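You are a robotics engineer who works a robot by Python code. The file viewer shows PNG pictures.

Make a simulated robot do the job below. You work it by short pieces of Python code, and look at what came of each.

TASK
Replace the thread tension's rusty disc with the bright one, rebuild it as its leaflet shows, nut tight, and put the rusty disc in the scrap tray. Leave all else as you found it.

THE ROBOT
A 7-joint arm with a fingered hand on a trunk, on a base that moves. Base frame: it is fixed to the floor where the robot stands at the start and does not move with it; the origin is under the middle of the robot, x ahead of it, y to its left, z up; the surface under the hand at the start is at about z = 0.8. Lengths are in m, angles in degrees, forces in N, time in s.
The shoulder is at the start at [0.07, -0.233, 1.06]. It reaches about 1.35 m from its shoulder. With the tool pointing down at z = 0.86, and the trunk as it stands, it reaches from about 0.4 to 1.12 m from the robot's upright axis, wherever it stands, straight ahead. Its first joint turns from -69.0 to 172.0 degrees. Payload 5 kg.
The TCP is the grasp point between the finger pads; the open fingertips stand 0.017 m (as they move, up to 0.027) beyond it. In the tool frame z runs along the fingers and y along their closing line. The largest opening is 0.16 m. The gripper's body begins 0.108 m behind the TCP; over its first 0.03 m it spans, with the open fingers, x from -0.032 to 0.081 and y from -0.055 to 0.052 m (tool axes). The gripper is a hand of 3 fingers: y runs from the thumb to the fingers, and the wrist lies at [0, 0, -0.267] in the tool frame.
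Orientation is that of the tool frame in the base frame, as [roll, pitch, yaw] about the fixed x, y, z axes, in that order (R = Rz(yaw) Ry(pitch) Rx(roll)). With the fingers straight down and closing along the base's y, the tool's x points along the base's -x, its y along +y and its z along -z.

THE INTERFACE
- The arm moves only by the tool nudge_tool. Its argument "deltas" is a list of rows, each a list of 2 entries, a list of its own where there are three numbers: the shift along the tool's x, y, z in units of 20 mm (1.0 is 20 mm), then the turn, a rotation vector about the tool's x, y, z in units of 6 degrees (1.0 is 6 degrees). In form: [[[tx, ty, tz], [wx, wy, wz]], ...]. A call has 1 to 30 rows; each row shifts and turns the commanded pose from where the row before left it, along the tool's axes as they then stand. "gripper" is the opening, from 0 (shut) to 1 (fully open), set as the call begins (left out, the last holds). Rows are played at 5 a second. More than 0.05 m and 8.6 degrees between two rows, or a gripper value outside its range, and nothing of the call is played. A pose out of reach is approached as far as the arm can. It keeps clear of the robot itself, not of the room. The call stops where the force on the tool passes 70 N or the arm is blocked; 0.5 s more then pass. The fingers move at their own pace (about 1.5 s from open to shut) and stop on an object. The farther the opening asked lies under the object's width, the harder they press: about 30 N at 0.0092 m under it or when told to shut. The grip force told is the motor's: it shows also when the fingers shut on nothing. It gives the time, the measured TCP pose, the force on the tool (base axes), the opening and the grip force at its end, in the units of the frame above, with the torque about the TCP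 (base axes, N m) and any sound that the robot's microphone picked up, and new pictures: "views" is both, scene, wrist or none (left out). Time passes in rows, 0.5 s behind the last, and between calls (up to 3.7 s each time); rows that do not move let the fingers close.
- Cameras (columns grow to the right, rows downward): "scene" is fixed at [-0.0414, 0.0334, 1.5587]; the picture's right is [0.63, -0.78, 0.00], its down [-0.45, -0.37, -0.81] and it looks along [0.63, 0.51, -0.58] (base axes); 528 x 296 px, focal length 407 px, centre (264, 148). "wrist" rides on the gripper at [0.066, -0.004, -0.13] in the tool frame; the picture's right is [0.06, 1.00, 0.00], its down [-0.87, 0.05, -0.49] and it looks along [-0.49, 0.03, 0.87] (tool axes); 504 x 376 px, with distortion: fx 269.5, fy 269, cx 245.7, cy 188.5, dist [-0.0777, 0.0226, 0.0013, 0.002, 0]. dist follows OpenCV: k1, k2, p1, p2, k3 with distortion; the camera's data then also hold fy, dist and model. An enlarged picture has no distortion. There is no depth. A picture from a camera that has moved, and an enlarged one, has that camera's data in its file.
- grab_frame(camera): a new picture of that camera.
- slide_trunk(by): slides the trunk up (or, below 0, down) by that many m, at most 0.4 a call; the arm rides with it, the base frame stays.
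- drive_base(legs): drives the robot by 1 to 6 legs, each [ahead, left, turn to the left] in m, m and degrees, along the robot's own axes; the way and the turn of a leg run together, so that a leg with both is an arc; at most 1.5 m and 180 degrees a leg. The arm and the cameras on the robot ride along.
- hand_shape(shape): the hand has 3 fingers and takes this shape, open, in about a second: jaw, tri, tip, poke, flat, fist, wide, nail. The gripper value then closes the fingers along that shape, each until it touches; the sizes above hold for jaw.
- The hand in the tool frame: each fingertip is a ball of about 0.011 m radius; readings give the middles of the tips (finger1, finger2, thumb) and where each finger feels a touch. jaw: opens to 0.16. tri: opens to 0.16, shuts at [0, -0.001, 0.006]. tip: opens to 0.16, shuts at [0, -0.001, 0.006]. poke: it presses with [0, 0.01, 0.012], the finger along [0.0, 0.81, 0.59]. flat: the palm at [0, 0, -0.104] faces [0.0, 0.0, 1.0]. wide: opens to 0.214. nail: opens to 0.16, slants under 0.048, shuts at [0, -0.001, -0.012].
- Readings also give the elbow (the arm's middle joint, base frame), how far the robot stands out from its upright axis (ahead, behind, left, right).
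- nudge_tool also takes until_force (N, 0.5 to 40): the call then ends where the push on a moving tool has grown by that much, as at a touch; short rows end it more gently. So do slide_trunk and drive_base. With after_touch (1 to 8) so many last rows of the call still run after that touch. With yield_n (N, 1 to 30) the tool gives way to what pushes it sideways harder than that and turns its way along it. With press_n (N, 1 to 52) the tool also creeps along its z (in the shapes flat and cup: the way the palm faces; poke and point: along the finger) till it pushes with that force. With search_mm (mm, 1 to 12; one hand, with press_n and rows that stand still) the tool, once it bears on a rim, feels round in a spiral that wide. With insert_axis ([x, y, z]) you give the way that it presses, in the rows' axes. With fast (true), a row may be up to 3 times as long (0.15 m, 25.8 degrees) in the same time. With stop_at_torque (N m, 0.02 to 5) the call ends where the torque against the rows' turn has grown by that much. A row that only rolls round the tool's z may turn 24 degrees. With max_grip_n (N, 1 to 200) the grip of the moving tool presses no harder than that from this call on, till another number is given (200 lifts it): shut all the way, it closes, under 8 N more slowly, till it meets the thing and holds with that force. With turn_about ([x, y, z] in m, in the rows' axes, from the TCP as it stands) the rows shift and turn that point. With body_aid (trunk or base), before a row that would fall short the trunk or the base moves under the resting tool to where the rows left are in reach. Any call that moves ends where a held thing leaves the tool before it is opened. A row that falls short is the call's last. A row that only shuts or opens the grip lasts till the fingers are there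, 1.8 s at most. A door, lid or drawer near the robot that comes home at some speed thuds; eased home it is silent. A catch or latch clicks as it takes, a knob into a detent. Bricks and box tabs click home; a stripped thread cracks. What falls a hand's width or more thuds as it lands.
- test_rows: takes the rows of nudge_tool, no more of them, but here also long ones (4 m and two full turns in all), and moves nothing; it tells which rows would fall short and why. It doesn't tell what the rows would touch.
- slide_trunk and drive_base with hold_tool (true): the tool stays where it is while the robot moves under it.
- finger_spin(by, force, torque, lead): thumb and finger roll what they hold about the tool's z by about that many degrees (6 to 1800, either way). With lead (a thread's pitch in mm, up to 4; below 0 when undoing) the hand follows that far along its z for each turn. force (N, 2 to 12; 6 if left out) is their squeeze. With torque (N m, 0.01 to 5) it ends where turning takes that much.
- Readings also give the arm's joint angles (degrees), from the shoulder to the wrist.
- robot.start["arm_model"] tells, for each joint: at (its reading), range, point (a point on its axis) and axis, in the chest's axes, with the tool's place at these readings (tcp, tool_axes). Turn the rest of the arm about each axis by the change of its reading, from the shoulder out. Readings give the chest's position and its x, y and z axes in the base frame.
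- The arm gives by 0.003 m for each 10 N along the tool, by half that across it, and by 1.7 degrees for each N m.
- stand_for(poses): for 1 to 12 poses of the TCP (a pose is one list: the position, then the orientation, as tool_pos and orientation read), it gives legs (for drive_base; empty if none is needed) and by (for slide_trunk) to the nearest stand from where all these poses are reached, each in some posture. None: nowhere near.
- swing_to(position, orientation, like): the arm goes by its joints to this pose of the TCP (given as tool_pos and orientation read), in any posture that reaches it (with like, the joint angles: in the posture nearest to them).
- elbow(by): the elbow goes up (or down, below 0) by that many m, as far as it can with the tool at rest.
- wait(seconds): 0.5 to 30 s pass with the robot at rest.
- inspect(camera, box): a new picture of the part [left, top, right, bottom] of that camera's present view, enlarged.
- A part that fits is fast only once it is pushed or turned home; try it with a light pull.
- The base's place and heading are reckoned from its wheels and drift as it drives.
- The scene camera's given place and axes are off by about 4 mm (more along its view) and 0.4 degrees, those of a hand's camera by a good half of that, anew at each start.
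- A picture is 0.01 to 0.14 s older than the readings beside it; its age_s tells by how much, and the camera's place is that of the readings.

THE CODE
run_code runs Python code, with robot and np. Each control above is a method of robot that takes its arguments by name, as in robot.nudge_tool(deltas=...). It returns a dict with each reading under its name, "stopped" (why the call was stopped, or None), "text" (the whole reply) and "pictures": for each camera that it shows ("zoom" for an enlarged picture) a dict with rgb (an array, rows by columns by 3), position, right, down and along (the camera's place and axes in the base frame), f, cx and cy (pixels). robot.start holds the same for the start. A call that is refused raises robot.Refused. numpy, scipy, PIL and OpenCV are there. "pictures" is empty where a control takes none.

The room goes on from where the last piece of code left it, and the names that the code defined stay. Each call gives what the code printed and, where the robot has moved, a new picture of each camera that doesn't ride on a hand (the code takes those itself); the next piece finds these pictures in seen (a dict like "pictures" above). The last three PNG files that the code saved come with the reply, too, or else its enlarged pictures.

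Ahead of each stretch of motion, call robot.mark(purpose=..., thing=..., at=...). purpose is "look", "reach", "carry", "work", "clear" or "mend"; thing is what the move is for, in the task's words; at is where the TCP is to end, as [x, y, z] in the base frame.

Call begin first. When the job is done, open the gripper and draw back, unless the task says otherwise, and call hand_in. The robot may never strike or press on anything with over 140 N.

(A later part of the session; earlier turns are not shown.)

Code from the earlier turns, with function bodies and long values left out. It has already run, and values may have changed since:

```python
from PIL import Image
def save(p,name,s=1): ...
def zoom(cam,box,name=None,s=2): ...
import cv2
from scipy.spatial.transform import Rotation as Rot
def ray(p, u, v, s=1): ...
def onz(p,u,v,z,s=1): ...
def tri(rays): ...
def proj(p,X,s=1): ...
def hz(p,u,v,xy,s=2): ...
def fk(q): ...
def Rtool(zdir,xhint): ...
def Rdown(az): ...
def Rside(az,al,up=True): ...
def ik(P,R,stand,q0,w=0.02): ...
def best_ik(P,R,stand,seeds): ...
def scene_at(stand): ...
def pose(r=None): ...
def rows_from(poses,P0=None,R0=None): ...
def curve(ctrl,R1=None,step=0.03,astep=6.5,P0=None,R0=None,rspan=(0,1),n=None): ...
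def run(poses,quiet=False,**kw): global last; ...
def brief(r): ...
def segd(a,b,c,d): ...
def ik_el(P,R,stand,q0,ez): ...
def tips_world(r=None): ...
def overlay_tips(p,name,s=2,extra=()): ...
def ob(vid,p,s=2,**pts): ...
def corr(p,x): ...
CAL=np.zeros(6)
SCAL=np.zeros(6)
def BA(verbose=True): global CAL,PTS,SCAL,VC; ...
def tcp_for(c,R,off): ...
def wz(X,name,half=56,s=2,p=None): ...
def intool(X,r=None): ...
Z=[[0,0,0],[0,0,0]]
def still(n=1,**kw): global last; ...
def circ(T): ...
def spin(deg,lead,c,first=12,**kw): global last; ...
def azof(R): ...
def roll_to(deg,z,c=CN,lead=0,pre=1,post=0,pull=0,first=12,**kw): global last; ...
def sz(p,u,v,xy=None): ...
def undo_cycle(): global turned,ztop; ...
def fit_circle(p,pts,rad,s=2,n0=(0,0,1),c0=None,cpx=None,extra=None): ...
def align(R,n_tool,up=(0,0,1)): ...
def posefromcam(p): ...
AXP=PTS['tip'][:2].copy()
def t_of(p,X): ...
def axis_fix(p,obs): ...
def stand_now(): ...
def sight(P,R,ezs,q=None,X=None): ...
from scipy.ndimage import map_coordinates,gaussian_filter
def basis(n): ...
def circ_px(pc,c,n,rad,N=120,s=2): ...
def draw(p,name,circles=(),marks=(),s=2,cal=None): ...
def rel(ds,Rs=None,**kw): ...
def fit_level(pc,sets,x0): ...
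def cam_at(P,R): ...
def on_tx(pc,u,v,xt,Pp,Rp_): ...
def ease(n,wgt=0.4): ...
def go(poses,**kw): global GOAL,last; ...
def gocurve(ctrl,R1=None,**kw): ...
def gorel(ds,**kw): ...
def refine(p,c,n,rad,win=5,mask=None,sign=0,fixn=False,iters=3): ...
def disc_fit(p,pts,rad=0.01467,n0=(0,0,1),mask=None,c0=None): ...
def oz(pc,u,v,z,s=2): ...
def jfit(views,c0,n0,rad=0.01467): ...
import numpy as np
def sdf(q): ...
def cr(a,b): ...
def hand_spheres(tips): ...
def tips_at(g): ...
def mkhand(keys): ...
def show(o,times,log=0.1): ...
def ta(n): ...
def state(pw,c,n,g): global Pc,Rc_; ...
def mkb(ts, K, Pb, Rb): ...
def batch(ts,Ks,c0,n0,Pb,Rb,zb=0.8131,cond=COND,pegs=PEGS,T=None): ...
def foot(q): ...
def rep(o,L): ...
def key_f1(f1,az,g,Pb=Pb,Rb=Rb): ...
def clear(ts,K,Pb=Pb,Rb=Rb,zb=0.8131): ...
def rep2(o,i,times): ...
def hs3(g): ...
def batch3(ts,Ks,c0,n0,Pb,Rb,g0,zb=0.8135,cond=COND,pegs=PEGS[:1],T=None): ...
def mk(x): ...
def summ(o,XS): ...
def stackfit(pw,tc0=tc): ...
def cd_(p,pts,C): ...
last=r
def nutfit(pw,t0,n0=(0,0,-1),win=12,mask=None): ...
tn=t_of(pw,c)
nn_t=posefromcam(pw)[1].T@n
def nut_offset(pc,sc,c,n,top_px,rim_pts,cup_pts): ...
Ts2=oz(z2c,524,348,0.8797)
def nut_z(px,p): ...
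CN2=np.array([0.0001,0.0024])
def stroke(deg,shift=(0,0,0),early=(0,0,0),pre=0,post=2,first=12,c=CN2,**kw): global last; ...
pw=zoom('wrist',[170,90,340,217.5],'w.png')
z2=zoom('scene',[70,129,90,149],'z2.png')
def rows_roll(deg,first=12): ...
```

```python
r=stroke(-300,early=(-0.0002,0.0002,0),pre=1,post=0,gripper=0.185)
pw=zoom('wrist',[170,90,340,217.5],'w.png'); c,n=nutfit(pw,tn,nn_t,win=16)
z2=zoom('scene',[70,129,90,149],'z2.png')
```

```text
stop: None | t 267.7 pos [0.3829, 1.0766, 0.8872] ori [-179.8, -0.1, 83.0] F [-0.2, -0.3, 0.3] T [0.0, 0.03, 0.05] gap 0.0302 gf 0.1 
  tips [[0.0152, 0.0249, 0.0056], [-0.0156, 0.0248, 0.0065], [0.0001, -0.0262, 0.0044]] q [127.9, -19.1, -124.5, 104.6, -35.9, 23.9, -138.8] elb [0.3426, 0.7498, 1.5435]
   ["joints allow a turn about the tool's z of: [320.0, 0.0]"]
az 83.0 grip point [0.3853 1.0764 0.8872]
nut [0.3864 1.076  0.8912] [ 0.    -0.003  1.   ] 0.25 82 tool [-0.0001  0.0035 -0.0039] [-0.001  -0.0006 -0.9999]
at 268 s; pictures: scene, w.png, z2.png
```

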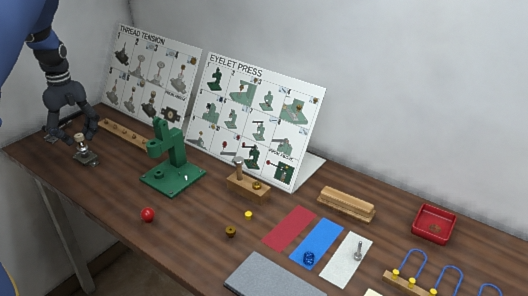

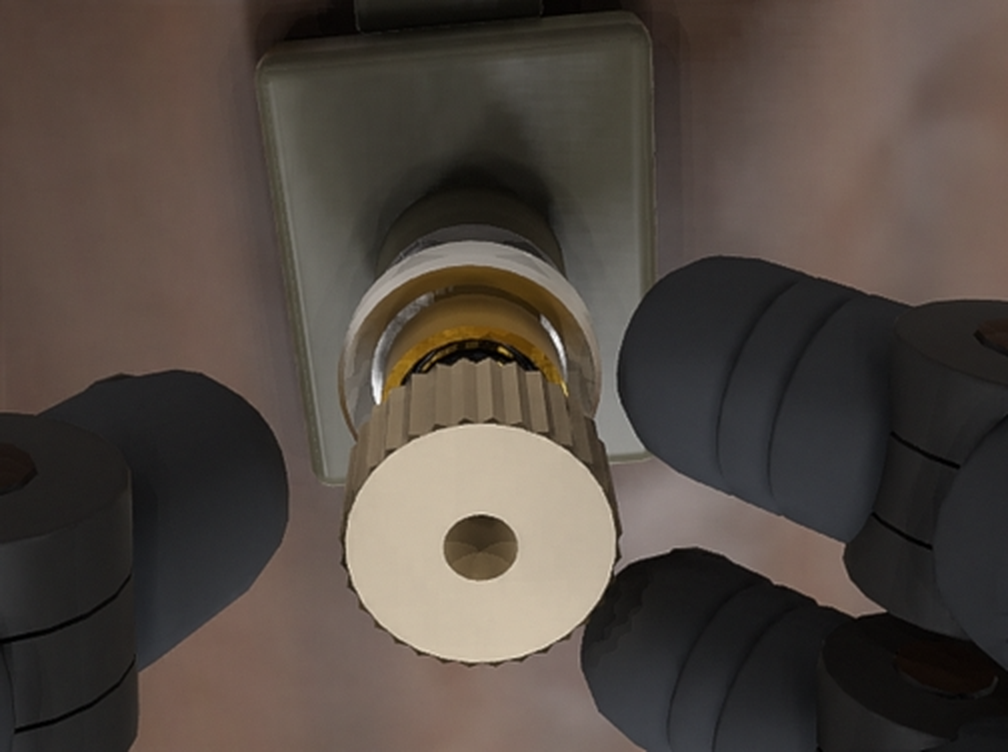

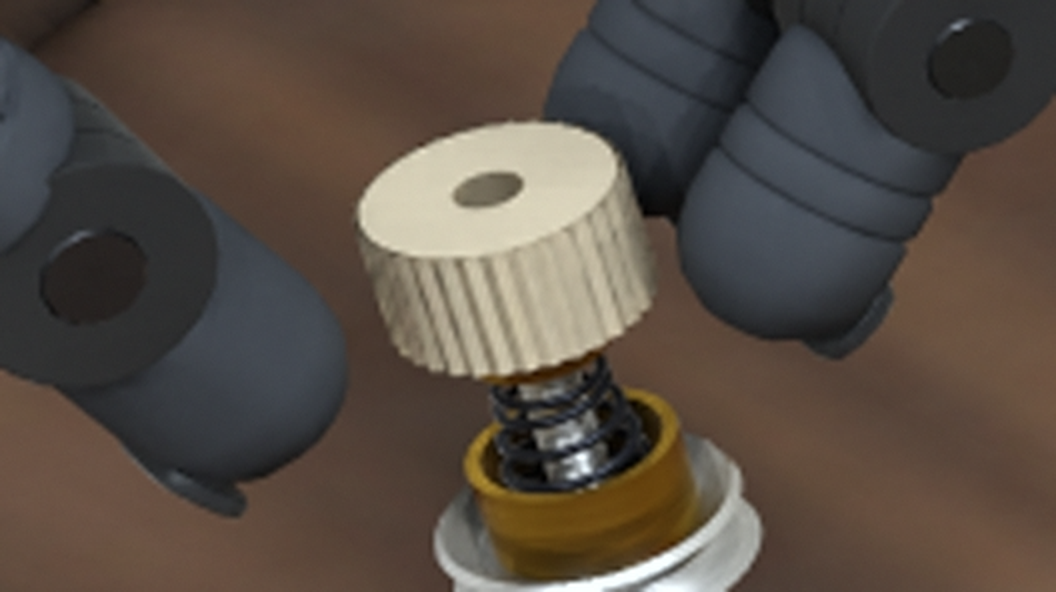

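```python
def hole_px(p,guess):
    im=cv2.resize(p['rgb'].astype('float32'),None,fx=2,fy=2,interpolation=cv2.INTER_CUBIC).mean(2); g=np.array(guess,float)
    for _ in range(3):
        x0,y0=int(g[0]),int(g[1]); W=im[y0-28:y0+29,x0-48:x0+49]; hi=np.percentile(W,85); lo=np.percentile(W,8); m=W<(hi+lo)/2
        yy,xx=np.nonzero(m); g=np.array([x0-48+xx.mean(),y0-28+yy.mean()])
    return g
HP=hole_px(z2,(488,189)); print(HP,nut_z(HP,z2))
TURN=315
def cycle(deg=285,grip=12,tq=0.12,back=True):
    global pw,z2,c,n,HP,TURN
    t=t_of(pw,c); P,R=pose(); e=R@np.array([t[0]-0.0,t[1]-0.0028,np.clip(t[2]+0.003,-0.001,0.001)])*0.8
    az0=azof(R)
    r=stroke(deg,shift=(0,0,-deg/360*0.001),early=e,pre=1,post=2,gripper=0.0,max_grip_n=grip,stop_at_torque=tq)
    if r['stopped'] or not back: return r
    TURN+=deg
    r=stroke(-deg,pre=1,post=0,gripper=0.185)
    pw=zoom('wrist',[170,90,340,217.5],'w.png'); c,n=nutfit(pw,t,nn_t,win=16)
    z2=zoom('scene',[70,129,90,149],'z2.png'); HP=hole_px(z2,HP+[2,6]); print('turned',TURN,HP,nut_z(HP,z2)); return r
r=cycle()
if not r['stopped']: r=cycle()
```

```text
[488.0973 189.5988] (np.float64(0.8919210931837555), array([-0.31,  0.13]))
stop: None | t 272.2 pos [0.3846, 1.0739, 0.8862] ori [179.7, 0.3, 158.2] F [1.8, 0.1, 0.4] T [0.01, -0.01, 0.01] gap 0.0148 gf 12.2 
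  tips [[0.0158, 0.0174, 0.0063], [-0.0152, 0.0168, 0.0054], [-0.0002, -0.019, 0.0036]] q [99.8, -8.8, -97.7, 100.8, -79.1, 7.1, 131.5] elb [0.4582, 0.6599, 1.3266]
   ['mean force: [1.85, 0.72, 0.38]', 'touch: [[0.0087, 0.0108, 0.0061], [-0.0094, 0.0118, 0.006], [0.0021, -0.0097, 0.0039]]', "joints allow a turn about the tool's z of: [40.0, -290.0]"]
az 158.2 grip point [0.3854 1.0762 0.8862]
stop: None | t 276.5 pos [0.3842, 1.0765, 0.8863] ori [179.7, -0.2, 83.5] F [-0.7, -0.2, 0.6] T [0.01, 0.02, 0.01] gap 0.0301 gf 0.0 
  tips [[0.0151, 0.0258, 0.0061], [-0.0146, 0.0252, 0.0057], [0.0008, -0.0255, 0.0052]] q [127.4, -18.9, -124.1, 104.6, -36.9, 23.3, -139.7] elb [0.3433, 0.7464, 1.5396]
   ["joints allow a turn about the tool's z of: [320.0, -10.0]"]
az 83.5 grip point [0.3866 1.0763 0.8863]
nut [0.385  1.0759 0.889 ] [ 0.005 -0.002  1.   ] 0.24 79 tool [ 0.0007  0.0018 -0.0041] [ 0.0029  0.0071 -1.    ]
turned 600 [490.1288 196.0852] (np.float64(0.8911356808789757), array([-0.31,  0.13]))
stop: None | t 280.9 pos [0.3851, 1.0742, 0.8868] ori [179.9, 0.4, 157.5] F [2.7, -0.8, 0.5] T [0.03, -0.08, 0.01] gap 0.0147 gf 11.9 
  tips [[0.0151, 0.0171, 0.0061], [-0.0146, 0.017, 0.0065], [-0.0002, -0.0194, 0.0042]] q [100.6, -9.0, -98.7, 100.9, -78.0, 7.7, 132.3] elb [0.4612, 0.6605, 1.3296]
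   ['mean force: [3.52, -0.59, 0.03]', 'touch: [[0.0091, 0.0118, 0.0047], [-0.0078, 0.0129, 0.0051], [0.001, -0.0088, 0.0042]]', "joints allow a turn about the tool's z of: [40.0, -270.0]"]
az 157.5 grip point [0.3859 1.0765 0.8868]
stop: None | t 285.1 pos [0.3829, 1.0773, 0.8868] ori [179.7, -0.1, 83.4] F [-1.1, -0.1, -0.4] T [-0.02, 0.0, -0.02] gap 0.0301 gf 0.0 
  tips [[0.015, 0.026, 0.0068], [-0.0145, 0.026, 0.0054], [-0.0003, -0.0267, 0.0056]] q [128.2, -19.4, -124.6, 104.6, -35.7, 23.8, -139.0] elb [0.3369, 0.7531, 1.5392]
   ["joints allow a turn about the tool's z of: [320.0, 0.0]"]
az 83.4 grip point [0.3853 1.0771 0.8868]
nut [0.3861 1.0765 0.8892] [ 0.    -0.001  1.   ] 0.23 79 tool [-0.0008  0.0034 -0.0031] [-0.0003  0.0052 -0.9999]
turned 885 [492.2394 202.6787] (np.float64(0.8903353596462723), array([-0.31,  0.13]))
at 285 s; pictures: scene, w.png, z2.png
```

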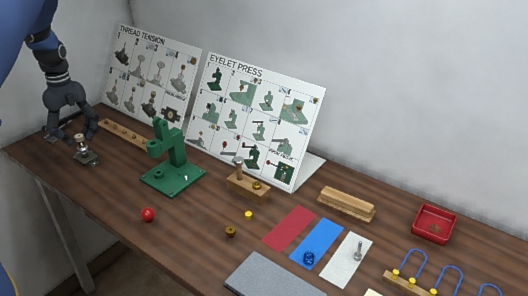

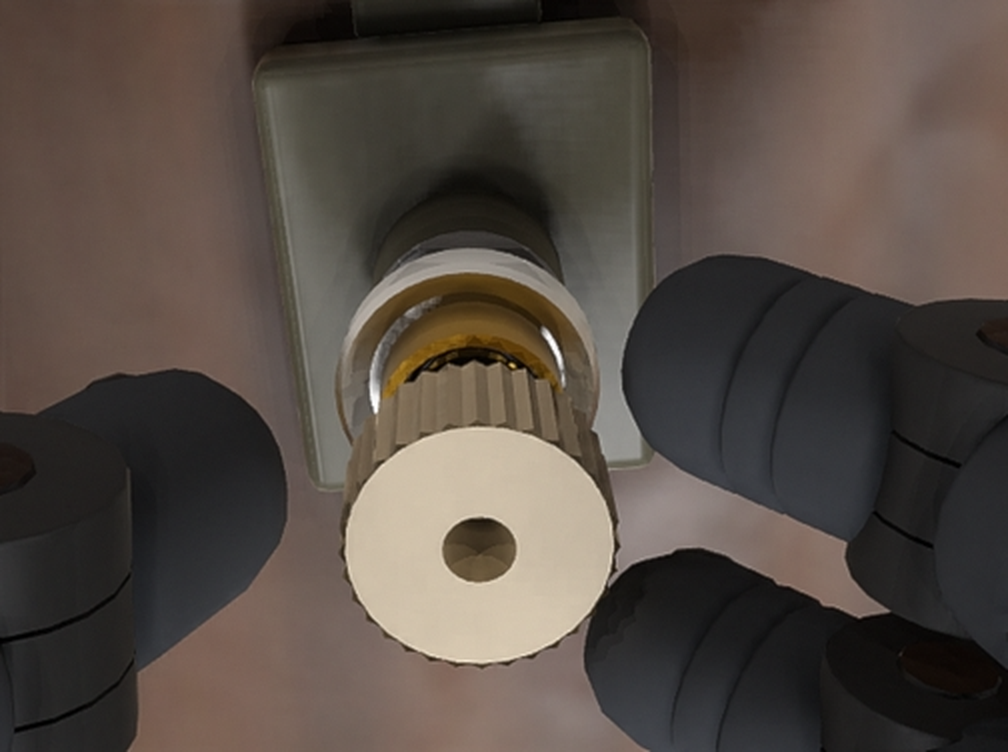

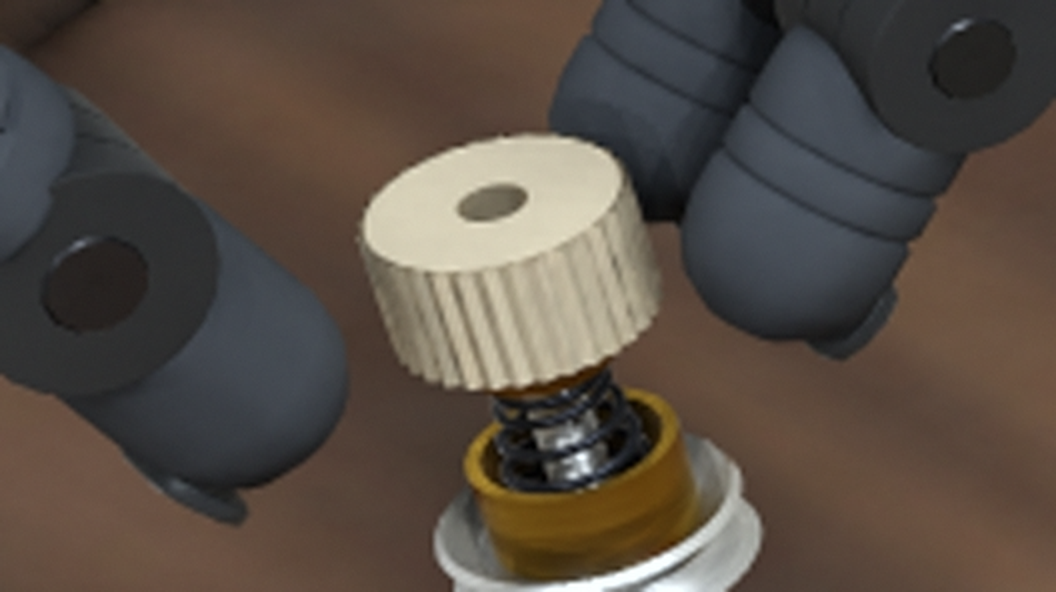

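```python
r=cycle()
```

```text
stop: None | t 289.5 pos [0.3848, 1.0743, 0.8852] ori [179.8, 0.1, 158.1] F [-2.7, -0.6, 0.6] T [-0.04, 0.0, 0.03] gap 0.0164 gf 11.6 
  tips [[0.0156, 0.016, 0.0055], [-0.015, 0.0169, 0.0048], [-0.0007, -0.0197, 0.0041]] q [99.7, -9.0, -97.9, 100.5, -79.0, 7.3, 131.5] elb [0.4576, 0.6602, 1.3209]
   ['mean force: [-2.13, -0.69, -0.17]', 'touch: [[0.0085, 0.0104, 0.0068], [-0.009, 0.0115, 0.0042], [-0.0015, -0.01, 0.0037]]', "joints allow a turn about the tool's z of: [40.0, -290.0]"]
az 158.1 grip point [0.3856 1.0766 0.8852]
stop: None | t 293.9 pos [0.3823, 1.0765, 0.8855] ori [179.7, -0.1, 83.1] F [0.2, 0.0, 0.4] T [-0.03, -0.01, -0.02] gap 0.0307 gf 0.0 
  tips [[0.0149, 0.0248, 0.0051], [-0.0158, 0.0245, 0.0062], [0.0005, -0.0269, 0.006]] q [127.5, -19.1, -124.2, 104.6, -36.7, 23.2, -139.2] elb [0.3417, 0.7494, 1.5341]
   ["joints allow a turn about the tool's z of: [320.0, -10.0]"]
az 83.1 grip point [0.3847 1.0763 0.8855]
nut [0.3846 1.0755 0.8896] [ 0.002 -0.001  1.   ] 0.26 77 tool [-0.0001  0.0028 -0.0038] [ 0.0015  0.0088 -0.9999]
turned 1170 [494.3913 209.109 ] (np.float64(0.8895515303292965), array([-0.31,  0.13]))
at 294 s; pictures: scene, w.png, z2.png
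```

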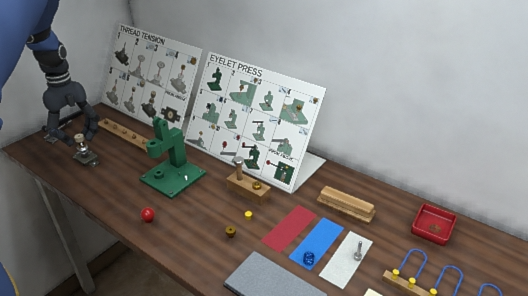

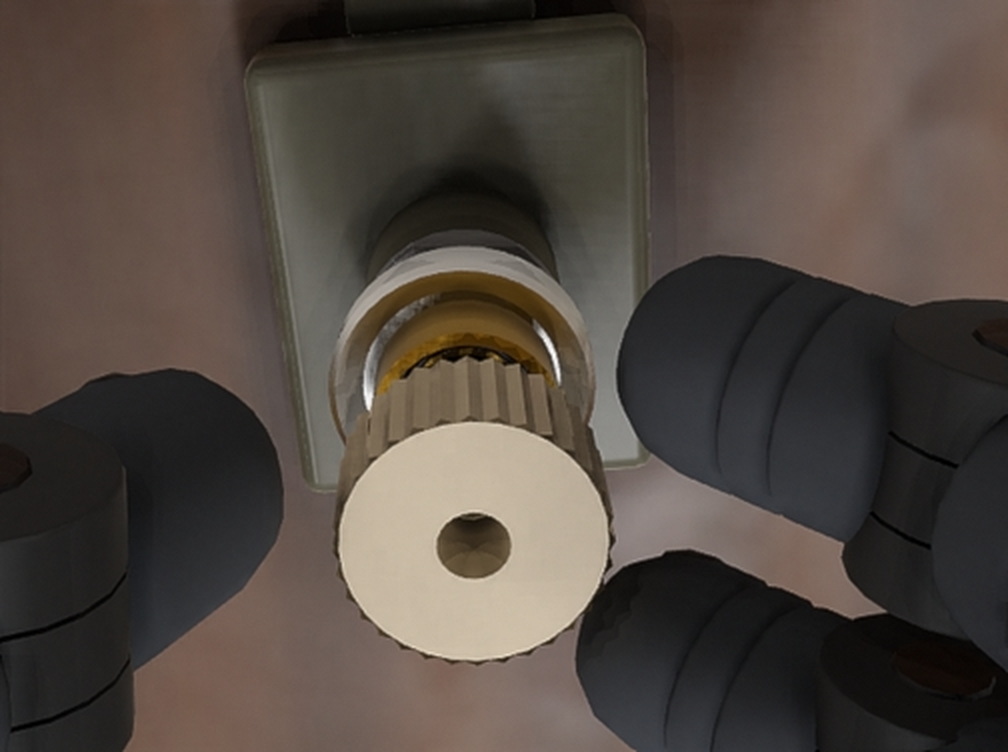

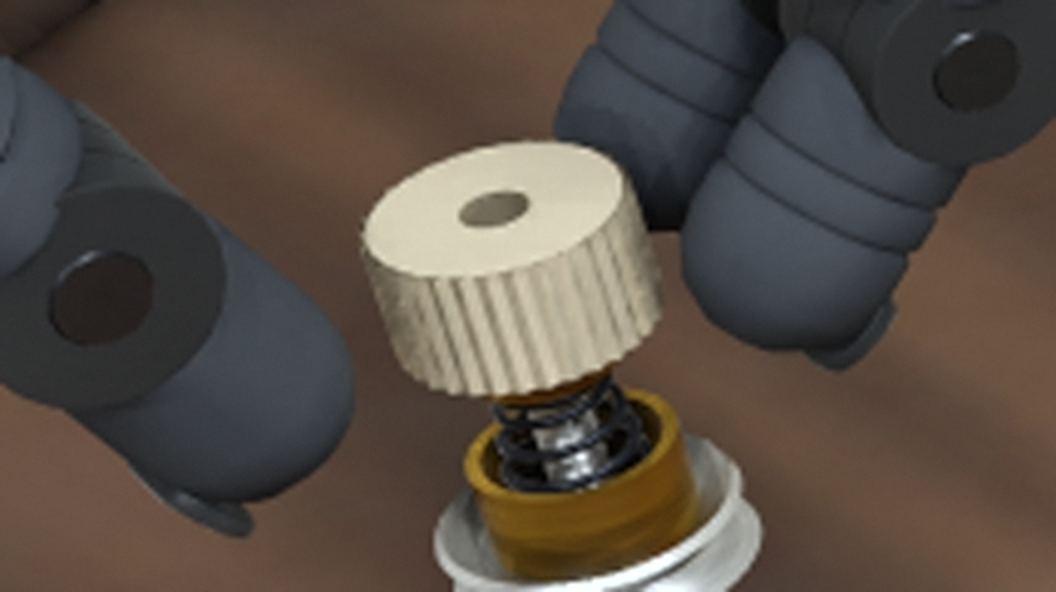

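```python
az0=azof(pose()[1])
r=cycle(back=False,tq=0.10)
done=(az0-azof(pose()[1]))%360; print('turned',done)
pw2=zoom('wrist',[170,90,340,217.5],'w.png')
```

```text
stop: stopped in row 16: the torque grew by the amount asked; the commanded pose is now the measured one | t 298.6 pos [0.3834, 1.0736, 0.8857] ori [179.7, 0.3, 158.3] F [-2.2, 1.3, -0.7] T [0.02, 0.03, 0.16] gap 0.0157 gf 12.1 
  tips [[0.0148, 0.0154, 0.0061], [-0.0151, 0.0184, 0.0059], [-0.0011, -0.0185, 0.0036]] q [99.1, -8.9, -97.7, 100.6, -79.4, 6.7, 131.0] elb [0.4635, 0.6658, 1.3191]
   ['mean force: [-2.18, 0.72, -0.52]', 'touch: [[0.0096, 0.0113, 0.0069], [-0.0099, 0.0112, 0.0057], [0.0004, -0.0094, 0.0035]]', "joints allow a turn about the tool's z of: [40.0, -300.0]", 'stopped in row 16: the torque grew by the amount asked; the commanded pose is now the measured one']
az 158.3 grip point [0.3842 1.0759 0.8857]
turned 284.79999999999995
at 299 s; pictures: scene, w.png
```

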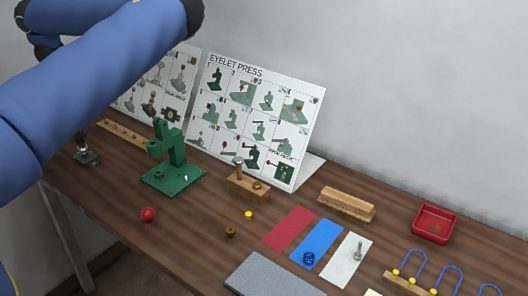

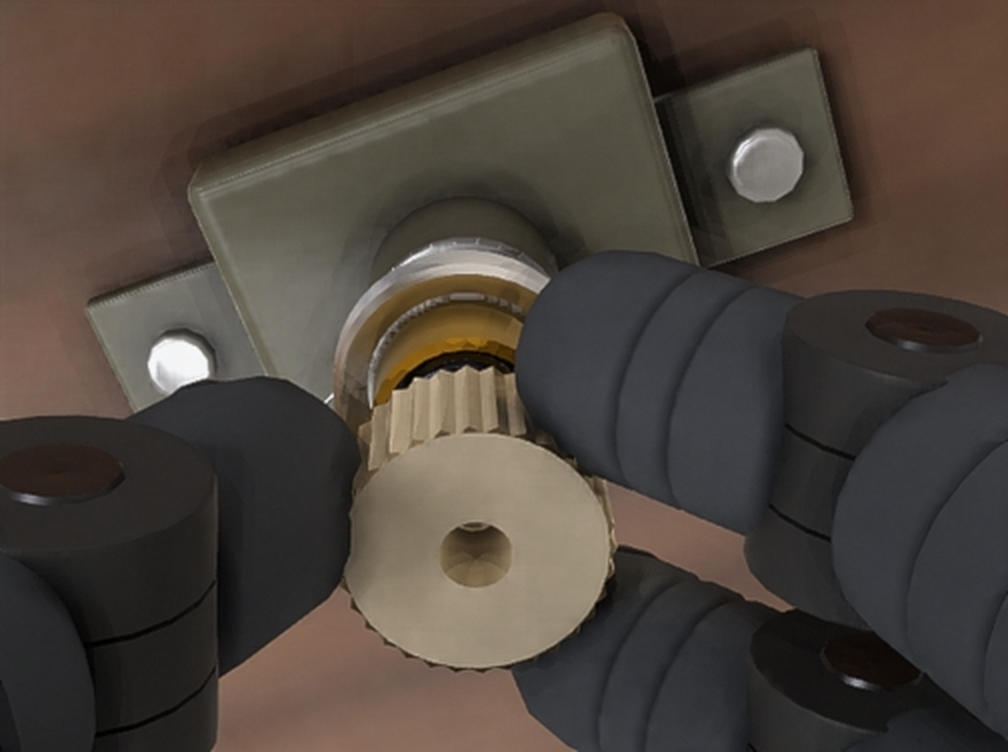

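```python
az0=azof(pose()[1]); k0_=zoom('wrist',[226,150,274,186])
P,R=pose(); e=R.T@np.array([-0.0002,0.0001,0])/0.02
rows=[Z,Z]+[[[float(x) for x in e],[0,0,2/6]]]+[[[0,0,0],[0,0,2/6]]]*6+[Z,Z]
r=robot.nudge_tool(deltas=rows,turn_about=[0.0,0.0028,0.0],gripper=0.0,max_grip_n=20,stop_at_torque=0.10); last=r; brief(r)
print('turned',(az0-azof(pose()[1]))%360)
pw3=zoom('wrist',[170,90,340,217.5],'w.png')
```

```text
stop: None | t 300.8 pos [0.3833, 1.0731, 0.8845] ori [179.5, 0.1, 144.8] F [0.4, 1.8, 0.9] T [0.02, 0.0, 0.16] gap 0.0156 gf 20.6 
  tips [[0.0148, 0.0154, 0.0061], [-0.0146, 0.0174, 0.0052], [-0.0011, -0.0185, 0.0036]] q [105.9, -10.0, -104.3, 102.0, -70.0, 11.1, 147.3] elb [0.4429, 0.6704, 1.3807]
   ['mean force: [0.1, 1.96, -0.09]', 'touch: [[0.0086, 0.0116, 0.0055], [-0.0107, 0.0117, 0.0048], [0.0, -0.0092, 0.0044]]', "joints allow a turn about the tool's z of: [20.0, -210.0]"]
turned 13.500000000000028
at 301 s; pictures: scene, w.png
```

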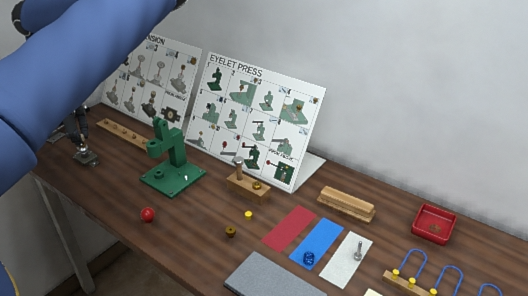

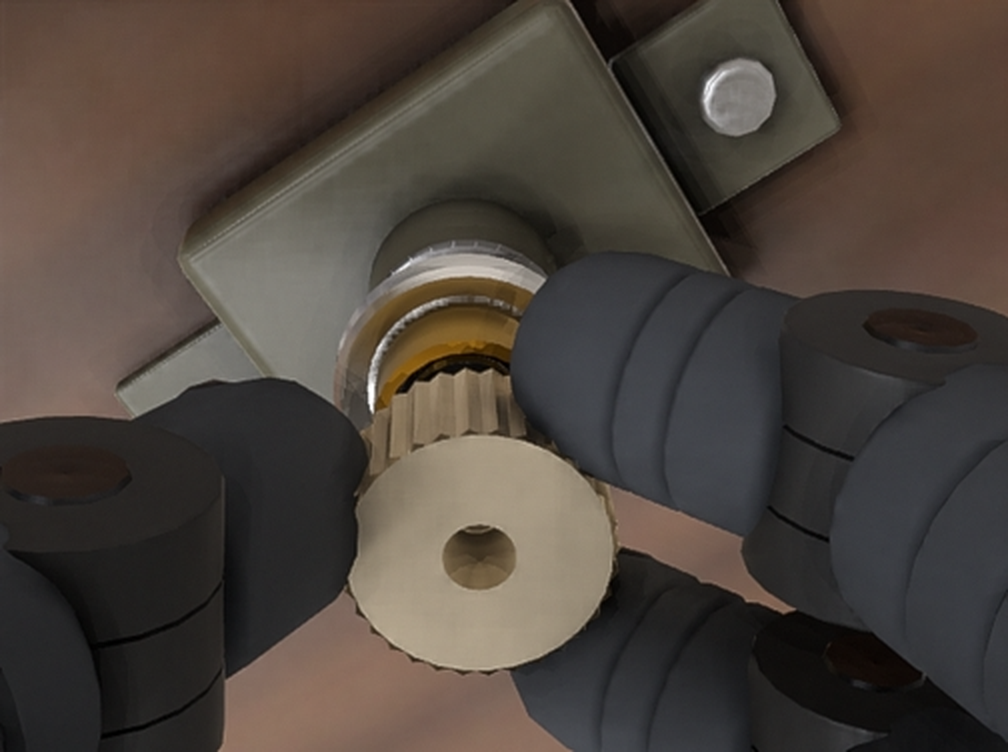

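```python
k1_=zoom('wrist',[226,150,274,186])
rr=robot.grab_frame(camera='wrist'); print([k for k in rr.keys()])
def unwrap(p,c,n,r0,r1,z0=0,z1_=0,N=1440,M=40):
    pc=corr(p,CAL); Pw,Rw=posefromcam(p); ux=Rw[:,0]-n*(Rw[:,0]@n); ux/=np.linalg.norm(ux); uy=np.cross(n,ux); im=p['rgb'].astype('float32'); a=np.linspace(-np.pi,np.pi,N,endpoint=False); out=[]
    for r_,z_ in zip(np.linspace(r0,r1,M),np.linspace(z0,z1_,M)):
        X=c+n*z_+r_*(np.cos(a)[:,None]*ux+np.sin(a)[:,None]*uy); q=X-pc['position']; zz=q@pc['along']; U=pc['cx']+pc['f']*(q@pc['right'])/zz; V=pc['cy']+pc['f']*(q@pc['down'])/zz
        out.append(np.stack([map_coordinates(im[:,:,k],[V,U],order=1) for k in range(3)],-1))
    return np.array(out)
ims=[]
for p in (pw2,pw3):
    c_n,n_n=nutfit(p,(-0.0009,0.0033,-0.0035),(0,0,-1),win=14)
    ims+=[unwrap(p,c_n,n_n,0.0118,0.0132,N=1000),unwrap(p,c_n,n_n,0.0125,0.0125,-0.0005,-0.012,N=1000,M=80),unwrap(p,c_n,n_n,0.0033,0.0033,0.0,-0.008,N=1000,M=60)]
Image.fromarray(np.clip(np.vstack([ims[0],ims[3],ims[1],ims[4],ims[2],ims[5]]),0,255).astype('uint8')).save('u.png')
save(k0_,'k0.png',2); save(k1_,'k1.png',2)
```

```text
['stopped', 'text', 'taken', 'pictures']
nut [0.3858 1.077  0.8867] [-0.004  0.002  1.   ] 0.82 80 tool [-0.0015  0.0032 -0.0028] [ 0.0029  0.004  -0.9999]
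nut [0.3862 1.0775 0.8864] [-0.001 -0.     1.   ] 0.56 80 tool [-0.0015  0.0035 -0.0033] [-0.0014  0.0092 -0.9999]
at 301 s; pictures: u.png, k0.png, k1.png
```

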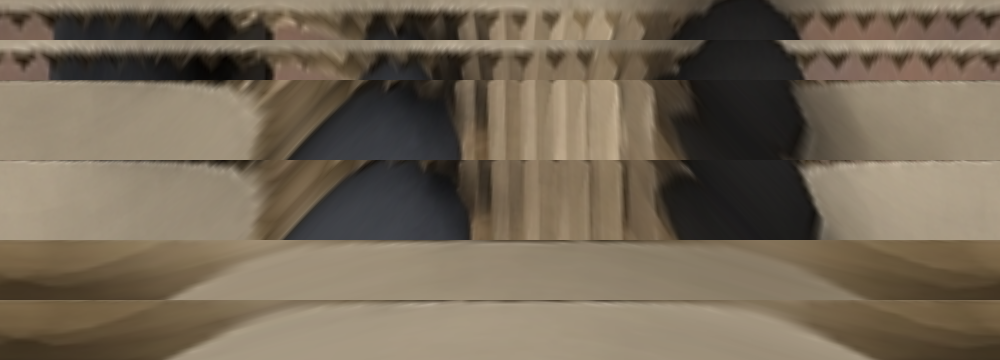

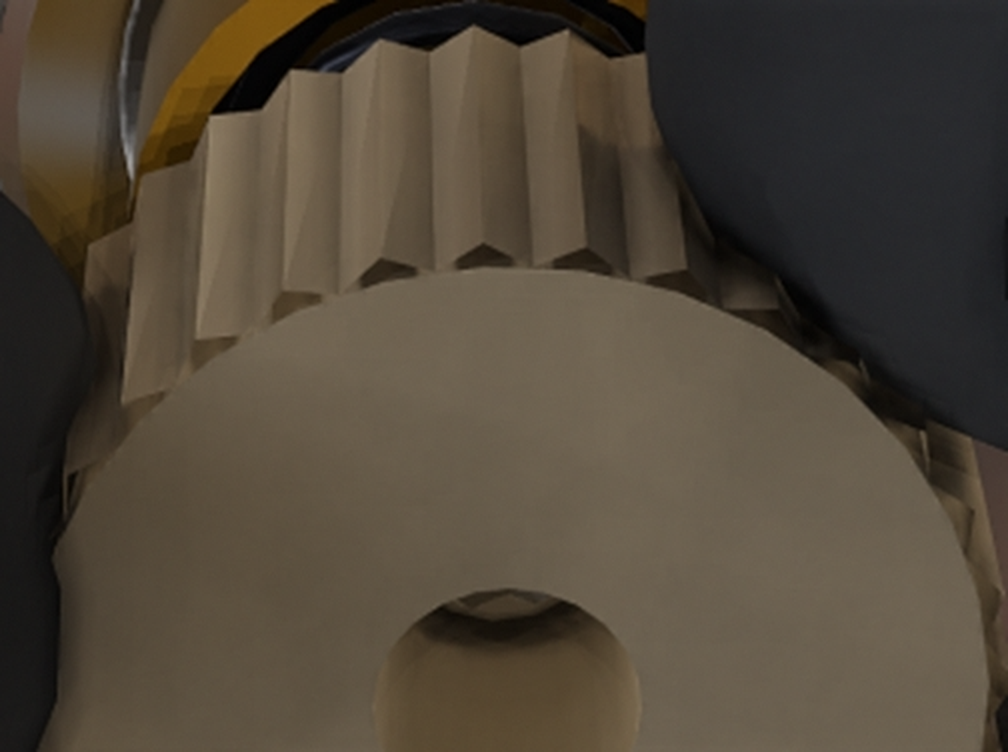

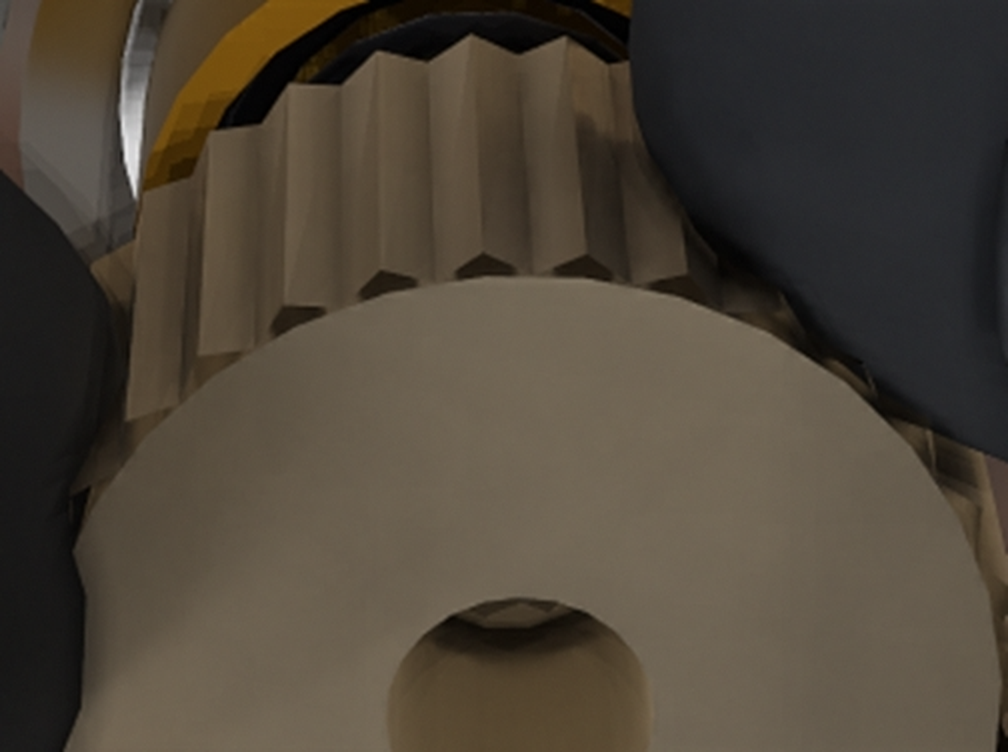

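```python
from scipy.ndimage import gaussian_filter
U=[]
for p in (pw2,pw3):
    c_n,n_n=nutfit(p,(-0.0015,0.0033,-0.003),(0,0,-1),win=6)
    a=unwrap(p,c_n,n_n,0.0042,0.011,N=720,M=50).mean(2); a=np.log(a); h=gaussian_filter(a,(1.5,2.5),mode='wrap')-gaussian_filter(a,(9,18),mode=('nearest','wrap')); U.append(h)
cc_=[(np.sum(U[0]*np.roll(U[1],-s,1))/np.sqrt((U[0]**2).sum()*(U[1]**2).sum())) for s in range(-40,41)]
print([(s/2,round(v,2)) for s,v in zip(range(-40,41),cc_) if s%3==0]); print('best',(np.argmax(cc_)-40)/2,max(cc_))
Image.fromarray(np.clip(128+np.vstack(U)*6000,0,255).astype('uint8')).resize((1440,400)).save('u.png')
```

```text
nut [0.3857 1.077  0.8868] [-0.001  0.002  1.   ] 0.4 77 tool [-0.0014  0.0031 -0.0029] [ 0.0001  0.0046 -0.9999]
nut [0.3863 1.0774 0.8862] [-0.002  0.001  1.   ] 0.35 77 tool [-0.0015  0.0035 -0.0032] [ 0.      0.0097 -0.9999]
[(-19.5, np.float32(0.58)), (-18.0, np.float32(0.59)), (-16.5, np.float32(0.59)), (-15.0, np.float32(0.59)), (-13.5, np.float32(0.58)), (-12.0, np.float32(0.58)), (-10.5, np.float32(0.58)), (-9.0, np.float32(0.58)), (-7.5, np.float32(0.58)), (-6.0, np.float32(0.57)), (-4.5, np.float32(0.56)), (-3.0, np.float32(0.54)), (-1.5, np.float32(0.52)), (0.0, np.float32(0.5)), (1.5, np.float32(0.47)), (3.0, np.float32(0.44)), (4.5, np.float32(0.4)), (6.0, np.float32(0.38)), (7.5, np.float32(0.35)), (9.0, np.float32(0.33)), (10.5, np.float32(0.31)), (12.0, np.float32(0.29)), (13.5, np.float32(0.27)), (15.0, np.float32(0.25)), (16.5, np.float32(0.23)), (18.0, np.float32(0.2)), (19.5, np.float32(0.17))]
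best -17.0 0.5890024
at 301 s; pictures: u.png
```

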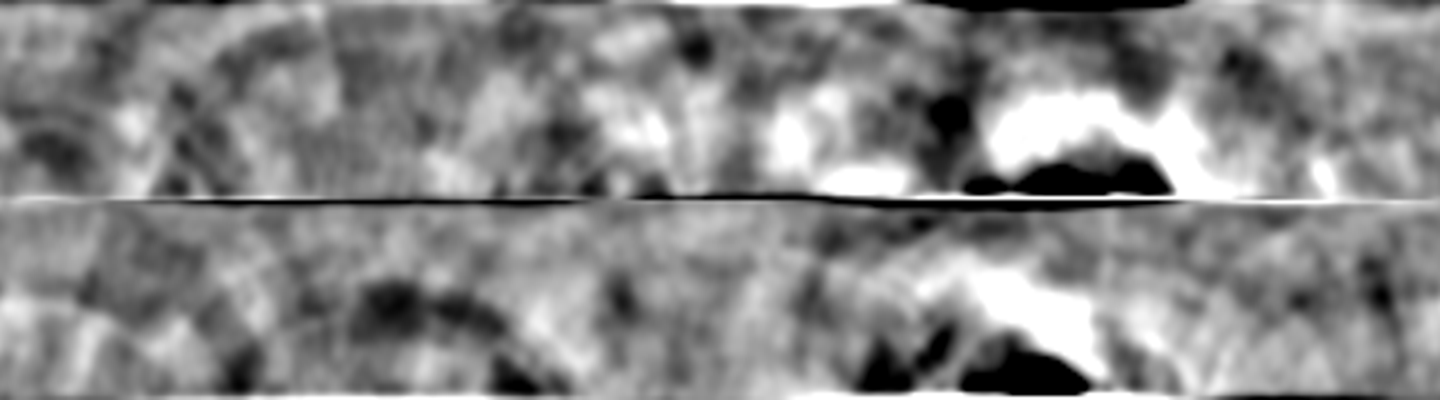

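```python
def knurl_phase(p):
    c_n,n_n=nutfit(p,(-0.0015,0.0033,-0.003),(0,0,-1),win=8)
    a=unwrap(p,c_n,n_n,0.01245,0.01275,-0.0002,-0.0002,N=2880,M=6).mean((0,2)); ang=np.linspace(-np.pi,np.pi,2880,endpoint=False); m=np.abs(ang)>np.radians(135)
    a=a-gaussian_filter(a,90,mode='wrap'); ph=np.angle((a*m*np.exp(-32j*ang)).sum())
    return np.degrees(ph)/32
print('phase',knurl_phase(pw2),knurl_phase(pw3),'az',azof(posefromcam(pw2)[1]),azof(posefromcam(pw3)[1]))
az0=azof(pose()[1])
rows=[Z]+[[[0,0,0],[0,0,1.5/6]]]*4+[Z]
r=robot.nudge_tool(deltas=rows,turn_about=[-0.0005,0.003,0.0],gripper=0.0,max_grip_n=26,stop_at_torque=0.13); last=r; brief(r)
print('turned',(az0-azof(pose()[1]))%360)
pw4=zoom('wrist',[170,90,340,217.5],'w.png'); k2_=zoom('wrist',[226,150,274,186],'k2.png')
print('phase',knurl_phase(pw4),'az',azof(posefromcam(pw4)[1]))
```

```text
nut [0.3857 1.077  0.8868] [-0.001  0.001  1.   ] 0.38 75 tool [-0.0014  0.0032 -0.003 ] [-0.      0.004  -0.9999]
nut [0.3863 1.0775 0.8863] [-0.001  0.001  1.   ] 0.37 76 tool [-0.0015  0.0035 -0.0032] [-0.0007  0.0105 -0.9999]
phase -1.5891670892194714 -2.981026333414426 az 158.53847340365394 144.8267169221204
stop: None | t 302.1 pos [0.3832, 1.0734, 0.8843] ori [179.5, 0.0, 138.8] F [-4.4, -0.1, 0.3] T [0.03, 0.03, 0.2] gap 0.0157 gf 26.0 
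  tips [[0.0143, 0.0152, 0.0059], [-0.0146, 0.0174, 0.0052], [-0.0011, -0.0185, 0.0036]] q [105.1, -9.9, -103.7, 101.7, -70.8, 10.7, 152.8] elb [0.4502, 0.6669, 1.3732]
   ['touch: [[0.0097, 0.0095, 0.0058], [-0.0114, 0.0109, 0.0055], [-0.0002, -0.0094, 0.0037]]', "joints allow a turn about the tool's z of: [20.0, -210.0]"]
turned 6.0
nut [0.3854 1.0765 0.8871] [0.003 0.001 1.   ] 0.43 77 tool [-0.0014  0.0034 -0.0036] [-0.0007  0.0111 -0.9999]
phase -2.9792931722803226 az 138.96322895837807
at 302 s; pictures: scene, w.png, k2.png
```

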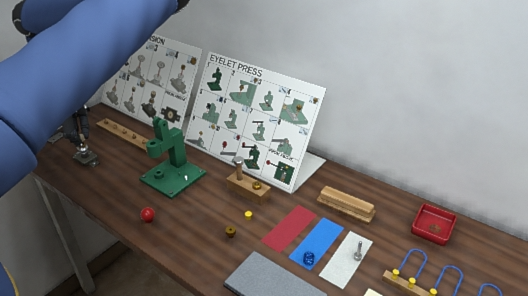

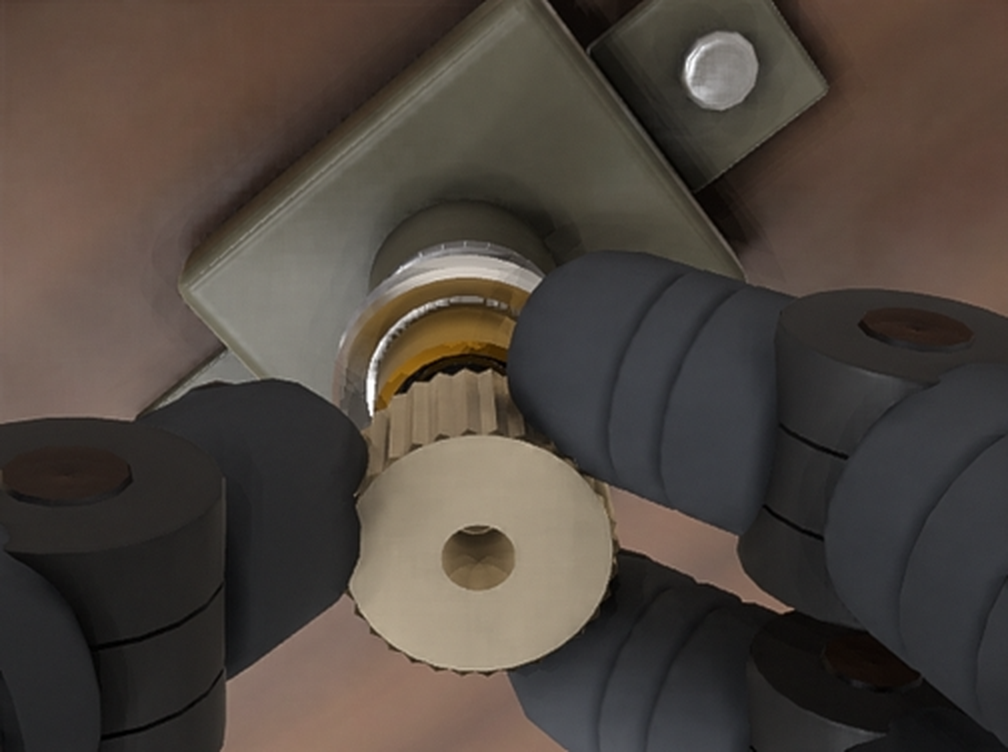

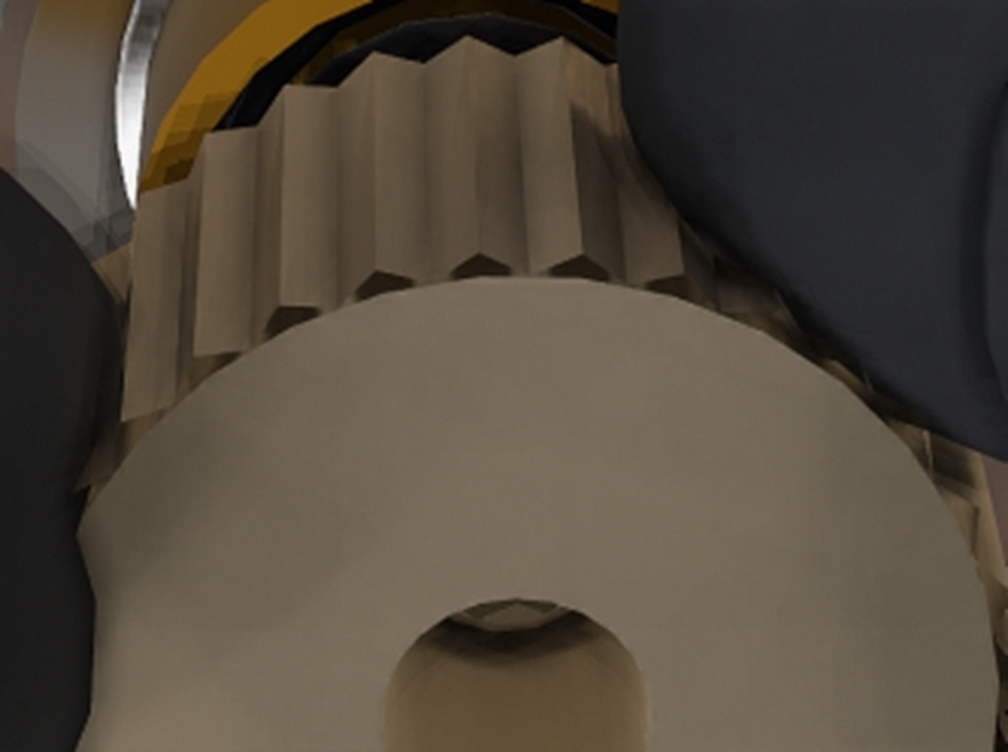

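```python
def walk(o,name,depth=0):
    if isinstance(o,dict):
        if 'rgb' in o and 'position' in o: yield name,o
        elif depth<3:
            for k,v in list(o.items()): yield from walk(v,f'{name}[{k!r}]',depth+1)
    elif isinstance(o,(list,tuple)) and depth<3 and len(o)<40:
        for i,v in enumerate(o): yield from walk(v,f'{name}[{i}]',depth+1)
found=[]; seenid=set()
for k,v in list(globals().items()):
    if k.startswith('_') or k in('simns','s2','s3'): continue
    for nm,p in walk(v,k):
        if id(p['rgb']) in seenid: continue
        seenid.add(id(p['rgb']))
        if np.linalg.norm(np.array(p['position'])-[-0.0414,0.0334,1.5587])<0.02:
            u=proj(corr(p,SCAL),[AXP[0],AXP[1],0.888]); h,w=p['rgb'].shape[:2]
            if 0<u[0]<w and 0<u[1]<h: found.append((nm,p)); print(nm,round(p['f']),np.round(u))
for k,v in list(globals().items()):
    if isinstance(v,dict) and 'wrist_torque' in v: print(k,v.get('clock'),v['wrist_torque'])
```

```text
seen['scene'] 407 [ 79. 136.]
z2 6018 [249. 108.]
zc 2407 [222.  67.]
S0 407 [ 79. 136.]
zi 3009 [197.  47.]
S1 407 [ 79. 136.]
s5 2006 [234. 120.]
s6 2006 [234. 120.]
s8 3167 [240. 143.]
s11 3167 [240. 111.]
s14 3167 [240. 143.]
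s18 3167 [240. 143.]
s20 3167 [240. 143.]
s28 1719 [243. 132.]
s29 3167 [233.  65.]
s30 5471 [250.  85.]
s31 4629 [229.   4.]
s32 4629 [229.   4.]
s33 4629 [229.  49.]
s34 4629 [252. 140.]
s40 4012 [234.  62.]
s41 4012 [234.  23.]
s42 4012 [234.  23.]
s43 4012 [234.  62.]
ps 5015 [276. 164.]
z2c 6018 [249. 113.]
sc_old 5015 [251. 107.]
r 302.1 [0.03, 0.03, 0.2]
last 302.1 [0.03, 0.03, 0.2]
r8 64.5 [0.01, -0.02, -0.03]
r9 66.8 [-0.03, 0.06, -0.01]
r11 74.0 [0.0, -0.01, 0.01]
at 302 s; pictures: none, as the robot has not moved
```

```python
def to_view(p,ref):
    # resample picture p into ref's pixel grid (same camera), at 2x
    h,w=ref['rgb'].shape[:2]; U,V=np.meshgrid((np.arange(2*w)+.5)/2-.5,(np.arange(2*h)+.5)/2-.5)
    D=((U-ref['cx'])/ref['f'])[...,None]*np.array(ref['right'])+((V-ref['cy'])/ref['f'])[...,None]*np.array(ref['down'])+np.array(ref['along'])
    zz=D@np.array(p['along']); X=p['cx']+p['f']*(D@np.array(p['right']))/zz; Y=p['cy']+p['f']*(D@np.array(p['down']))/zz
    return cv2.remap(p['rgb'].astype('float32'),X.astype('float32'),Y.astype('float32'),cv2.INTER_CUBIC)
F=dict(found); tiles=[]
for k in ('zc','zi','s5','s6','s8','z2'):
    im=to_view(F[k],z2); tiles.append(np.clip(im[80:560,300:800],0,255).astype('uint8'))
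    g=hole_px({'rgb':cv2.resize(im,None,fx=.5,fy=.5,interpolation=cv2.INTER_AREA)},(496,215)); print(k,F[k].get('age_s'),np.round(g,2),nut_z(g,z2))
Image.fromarray(np.vstack([np.hstack(tiles[:3]),np.hstack(tiles[3:])])).save('cmp.png')
```

```text
zc 0.029 [494.6  212.54] (np.float64(0.8891607495303115), array([-0.38,  0.16]))
zi 0.029 [495.53 213.51] (np.float64(0.8890249602630536), array([-0.33,  0.14]))
s5 0.039 [492.93 207.49] (np.float64(0.8897759826409366), array([-0.38,  0.16]))
s6 0.017 [490.7  201.36] (np.float64(0.8905281491034572), array([-0.4 ,  0.17]))
s8 0.022 [503.95 213.15] (np.float64(0.8888206323585208), array([ 0.36, -0.15]))
z2 0.015 [494.47 208.53] (np.float64(0.8896147527618912), array([-0.29,  0.12]))
at 302 s; pictures: cmp.png
```

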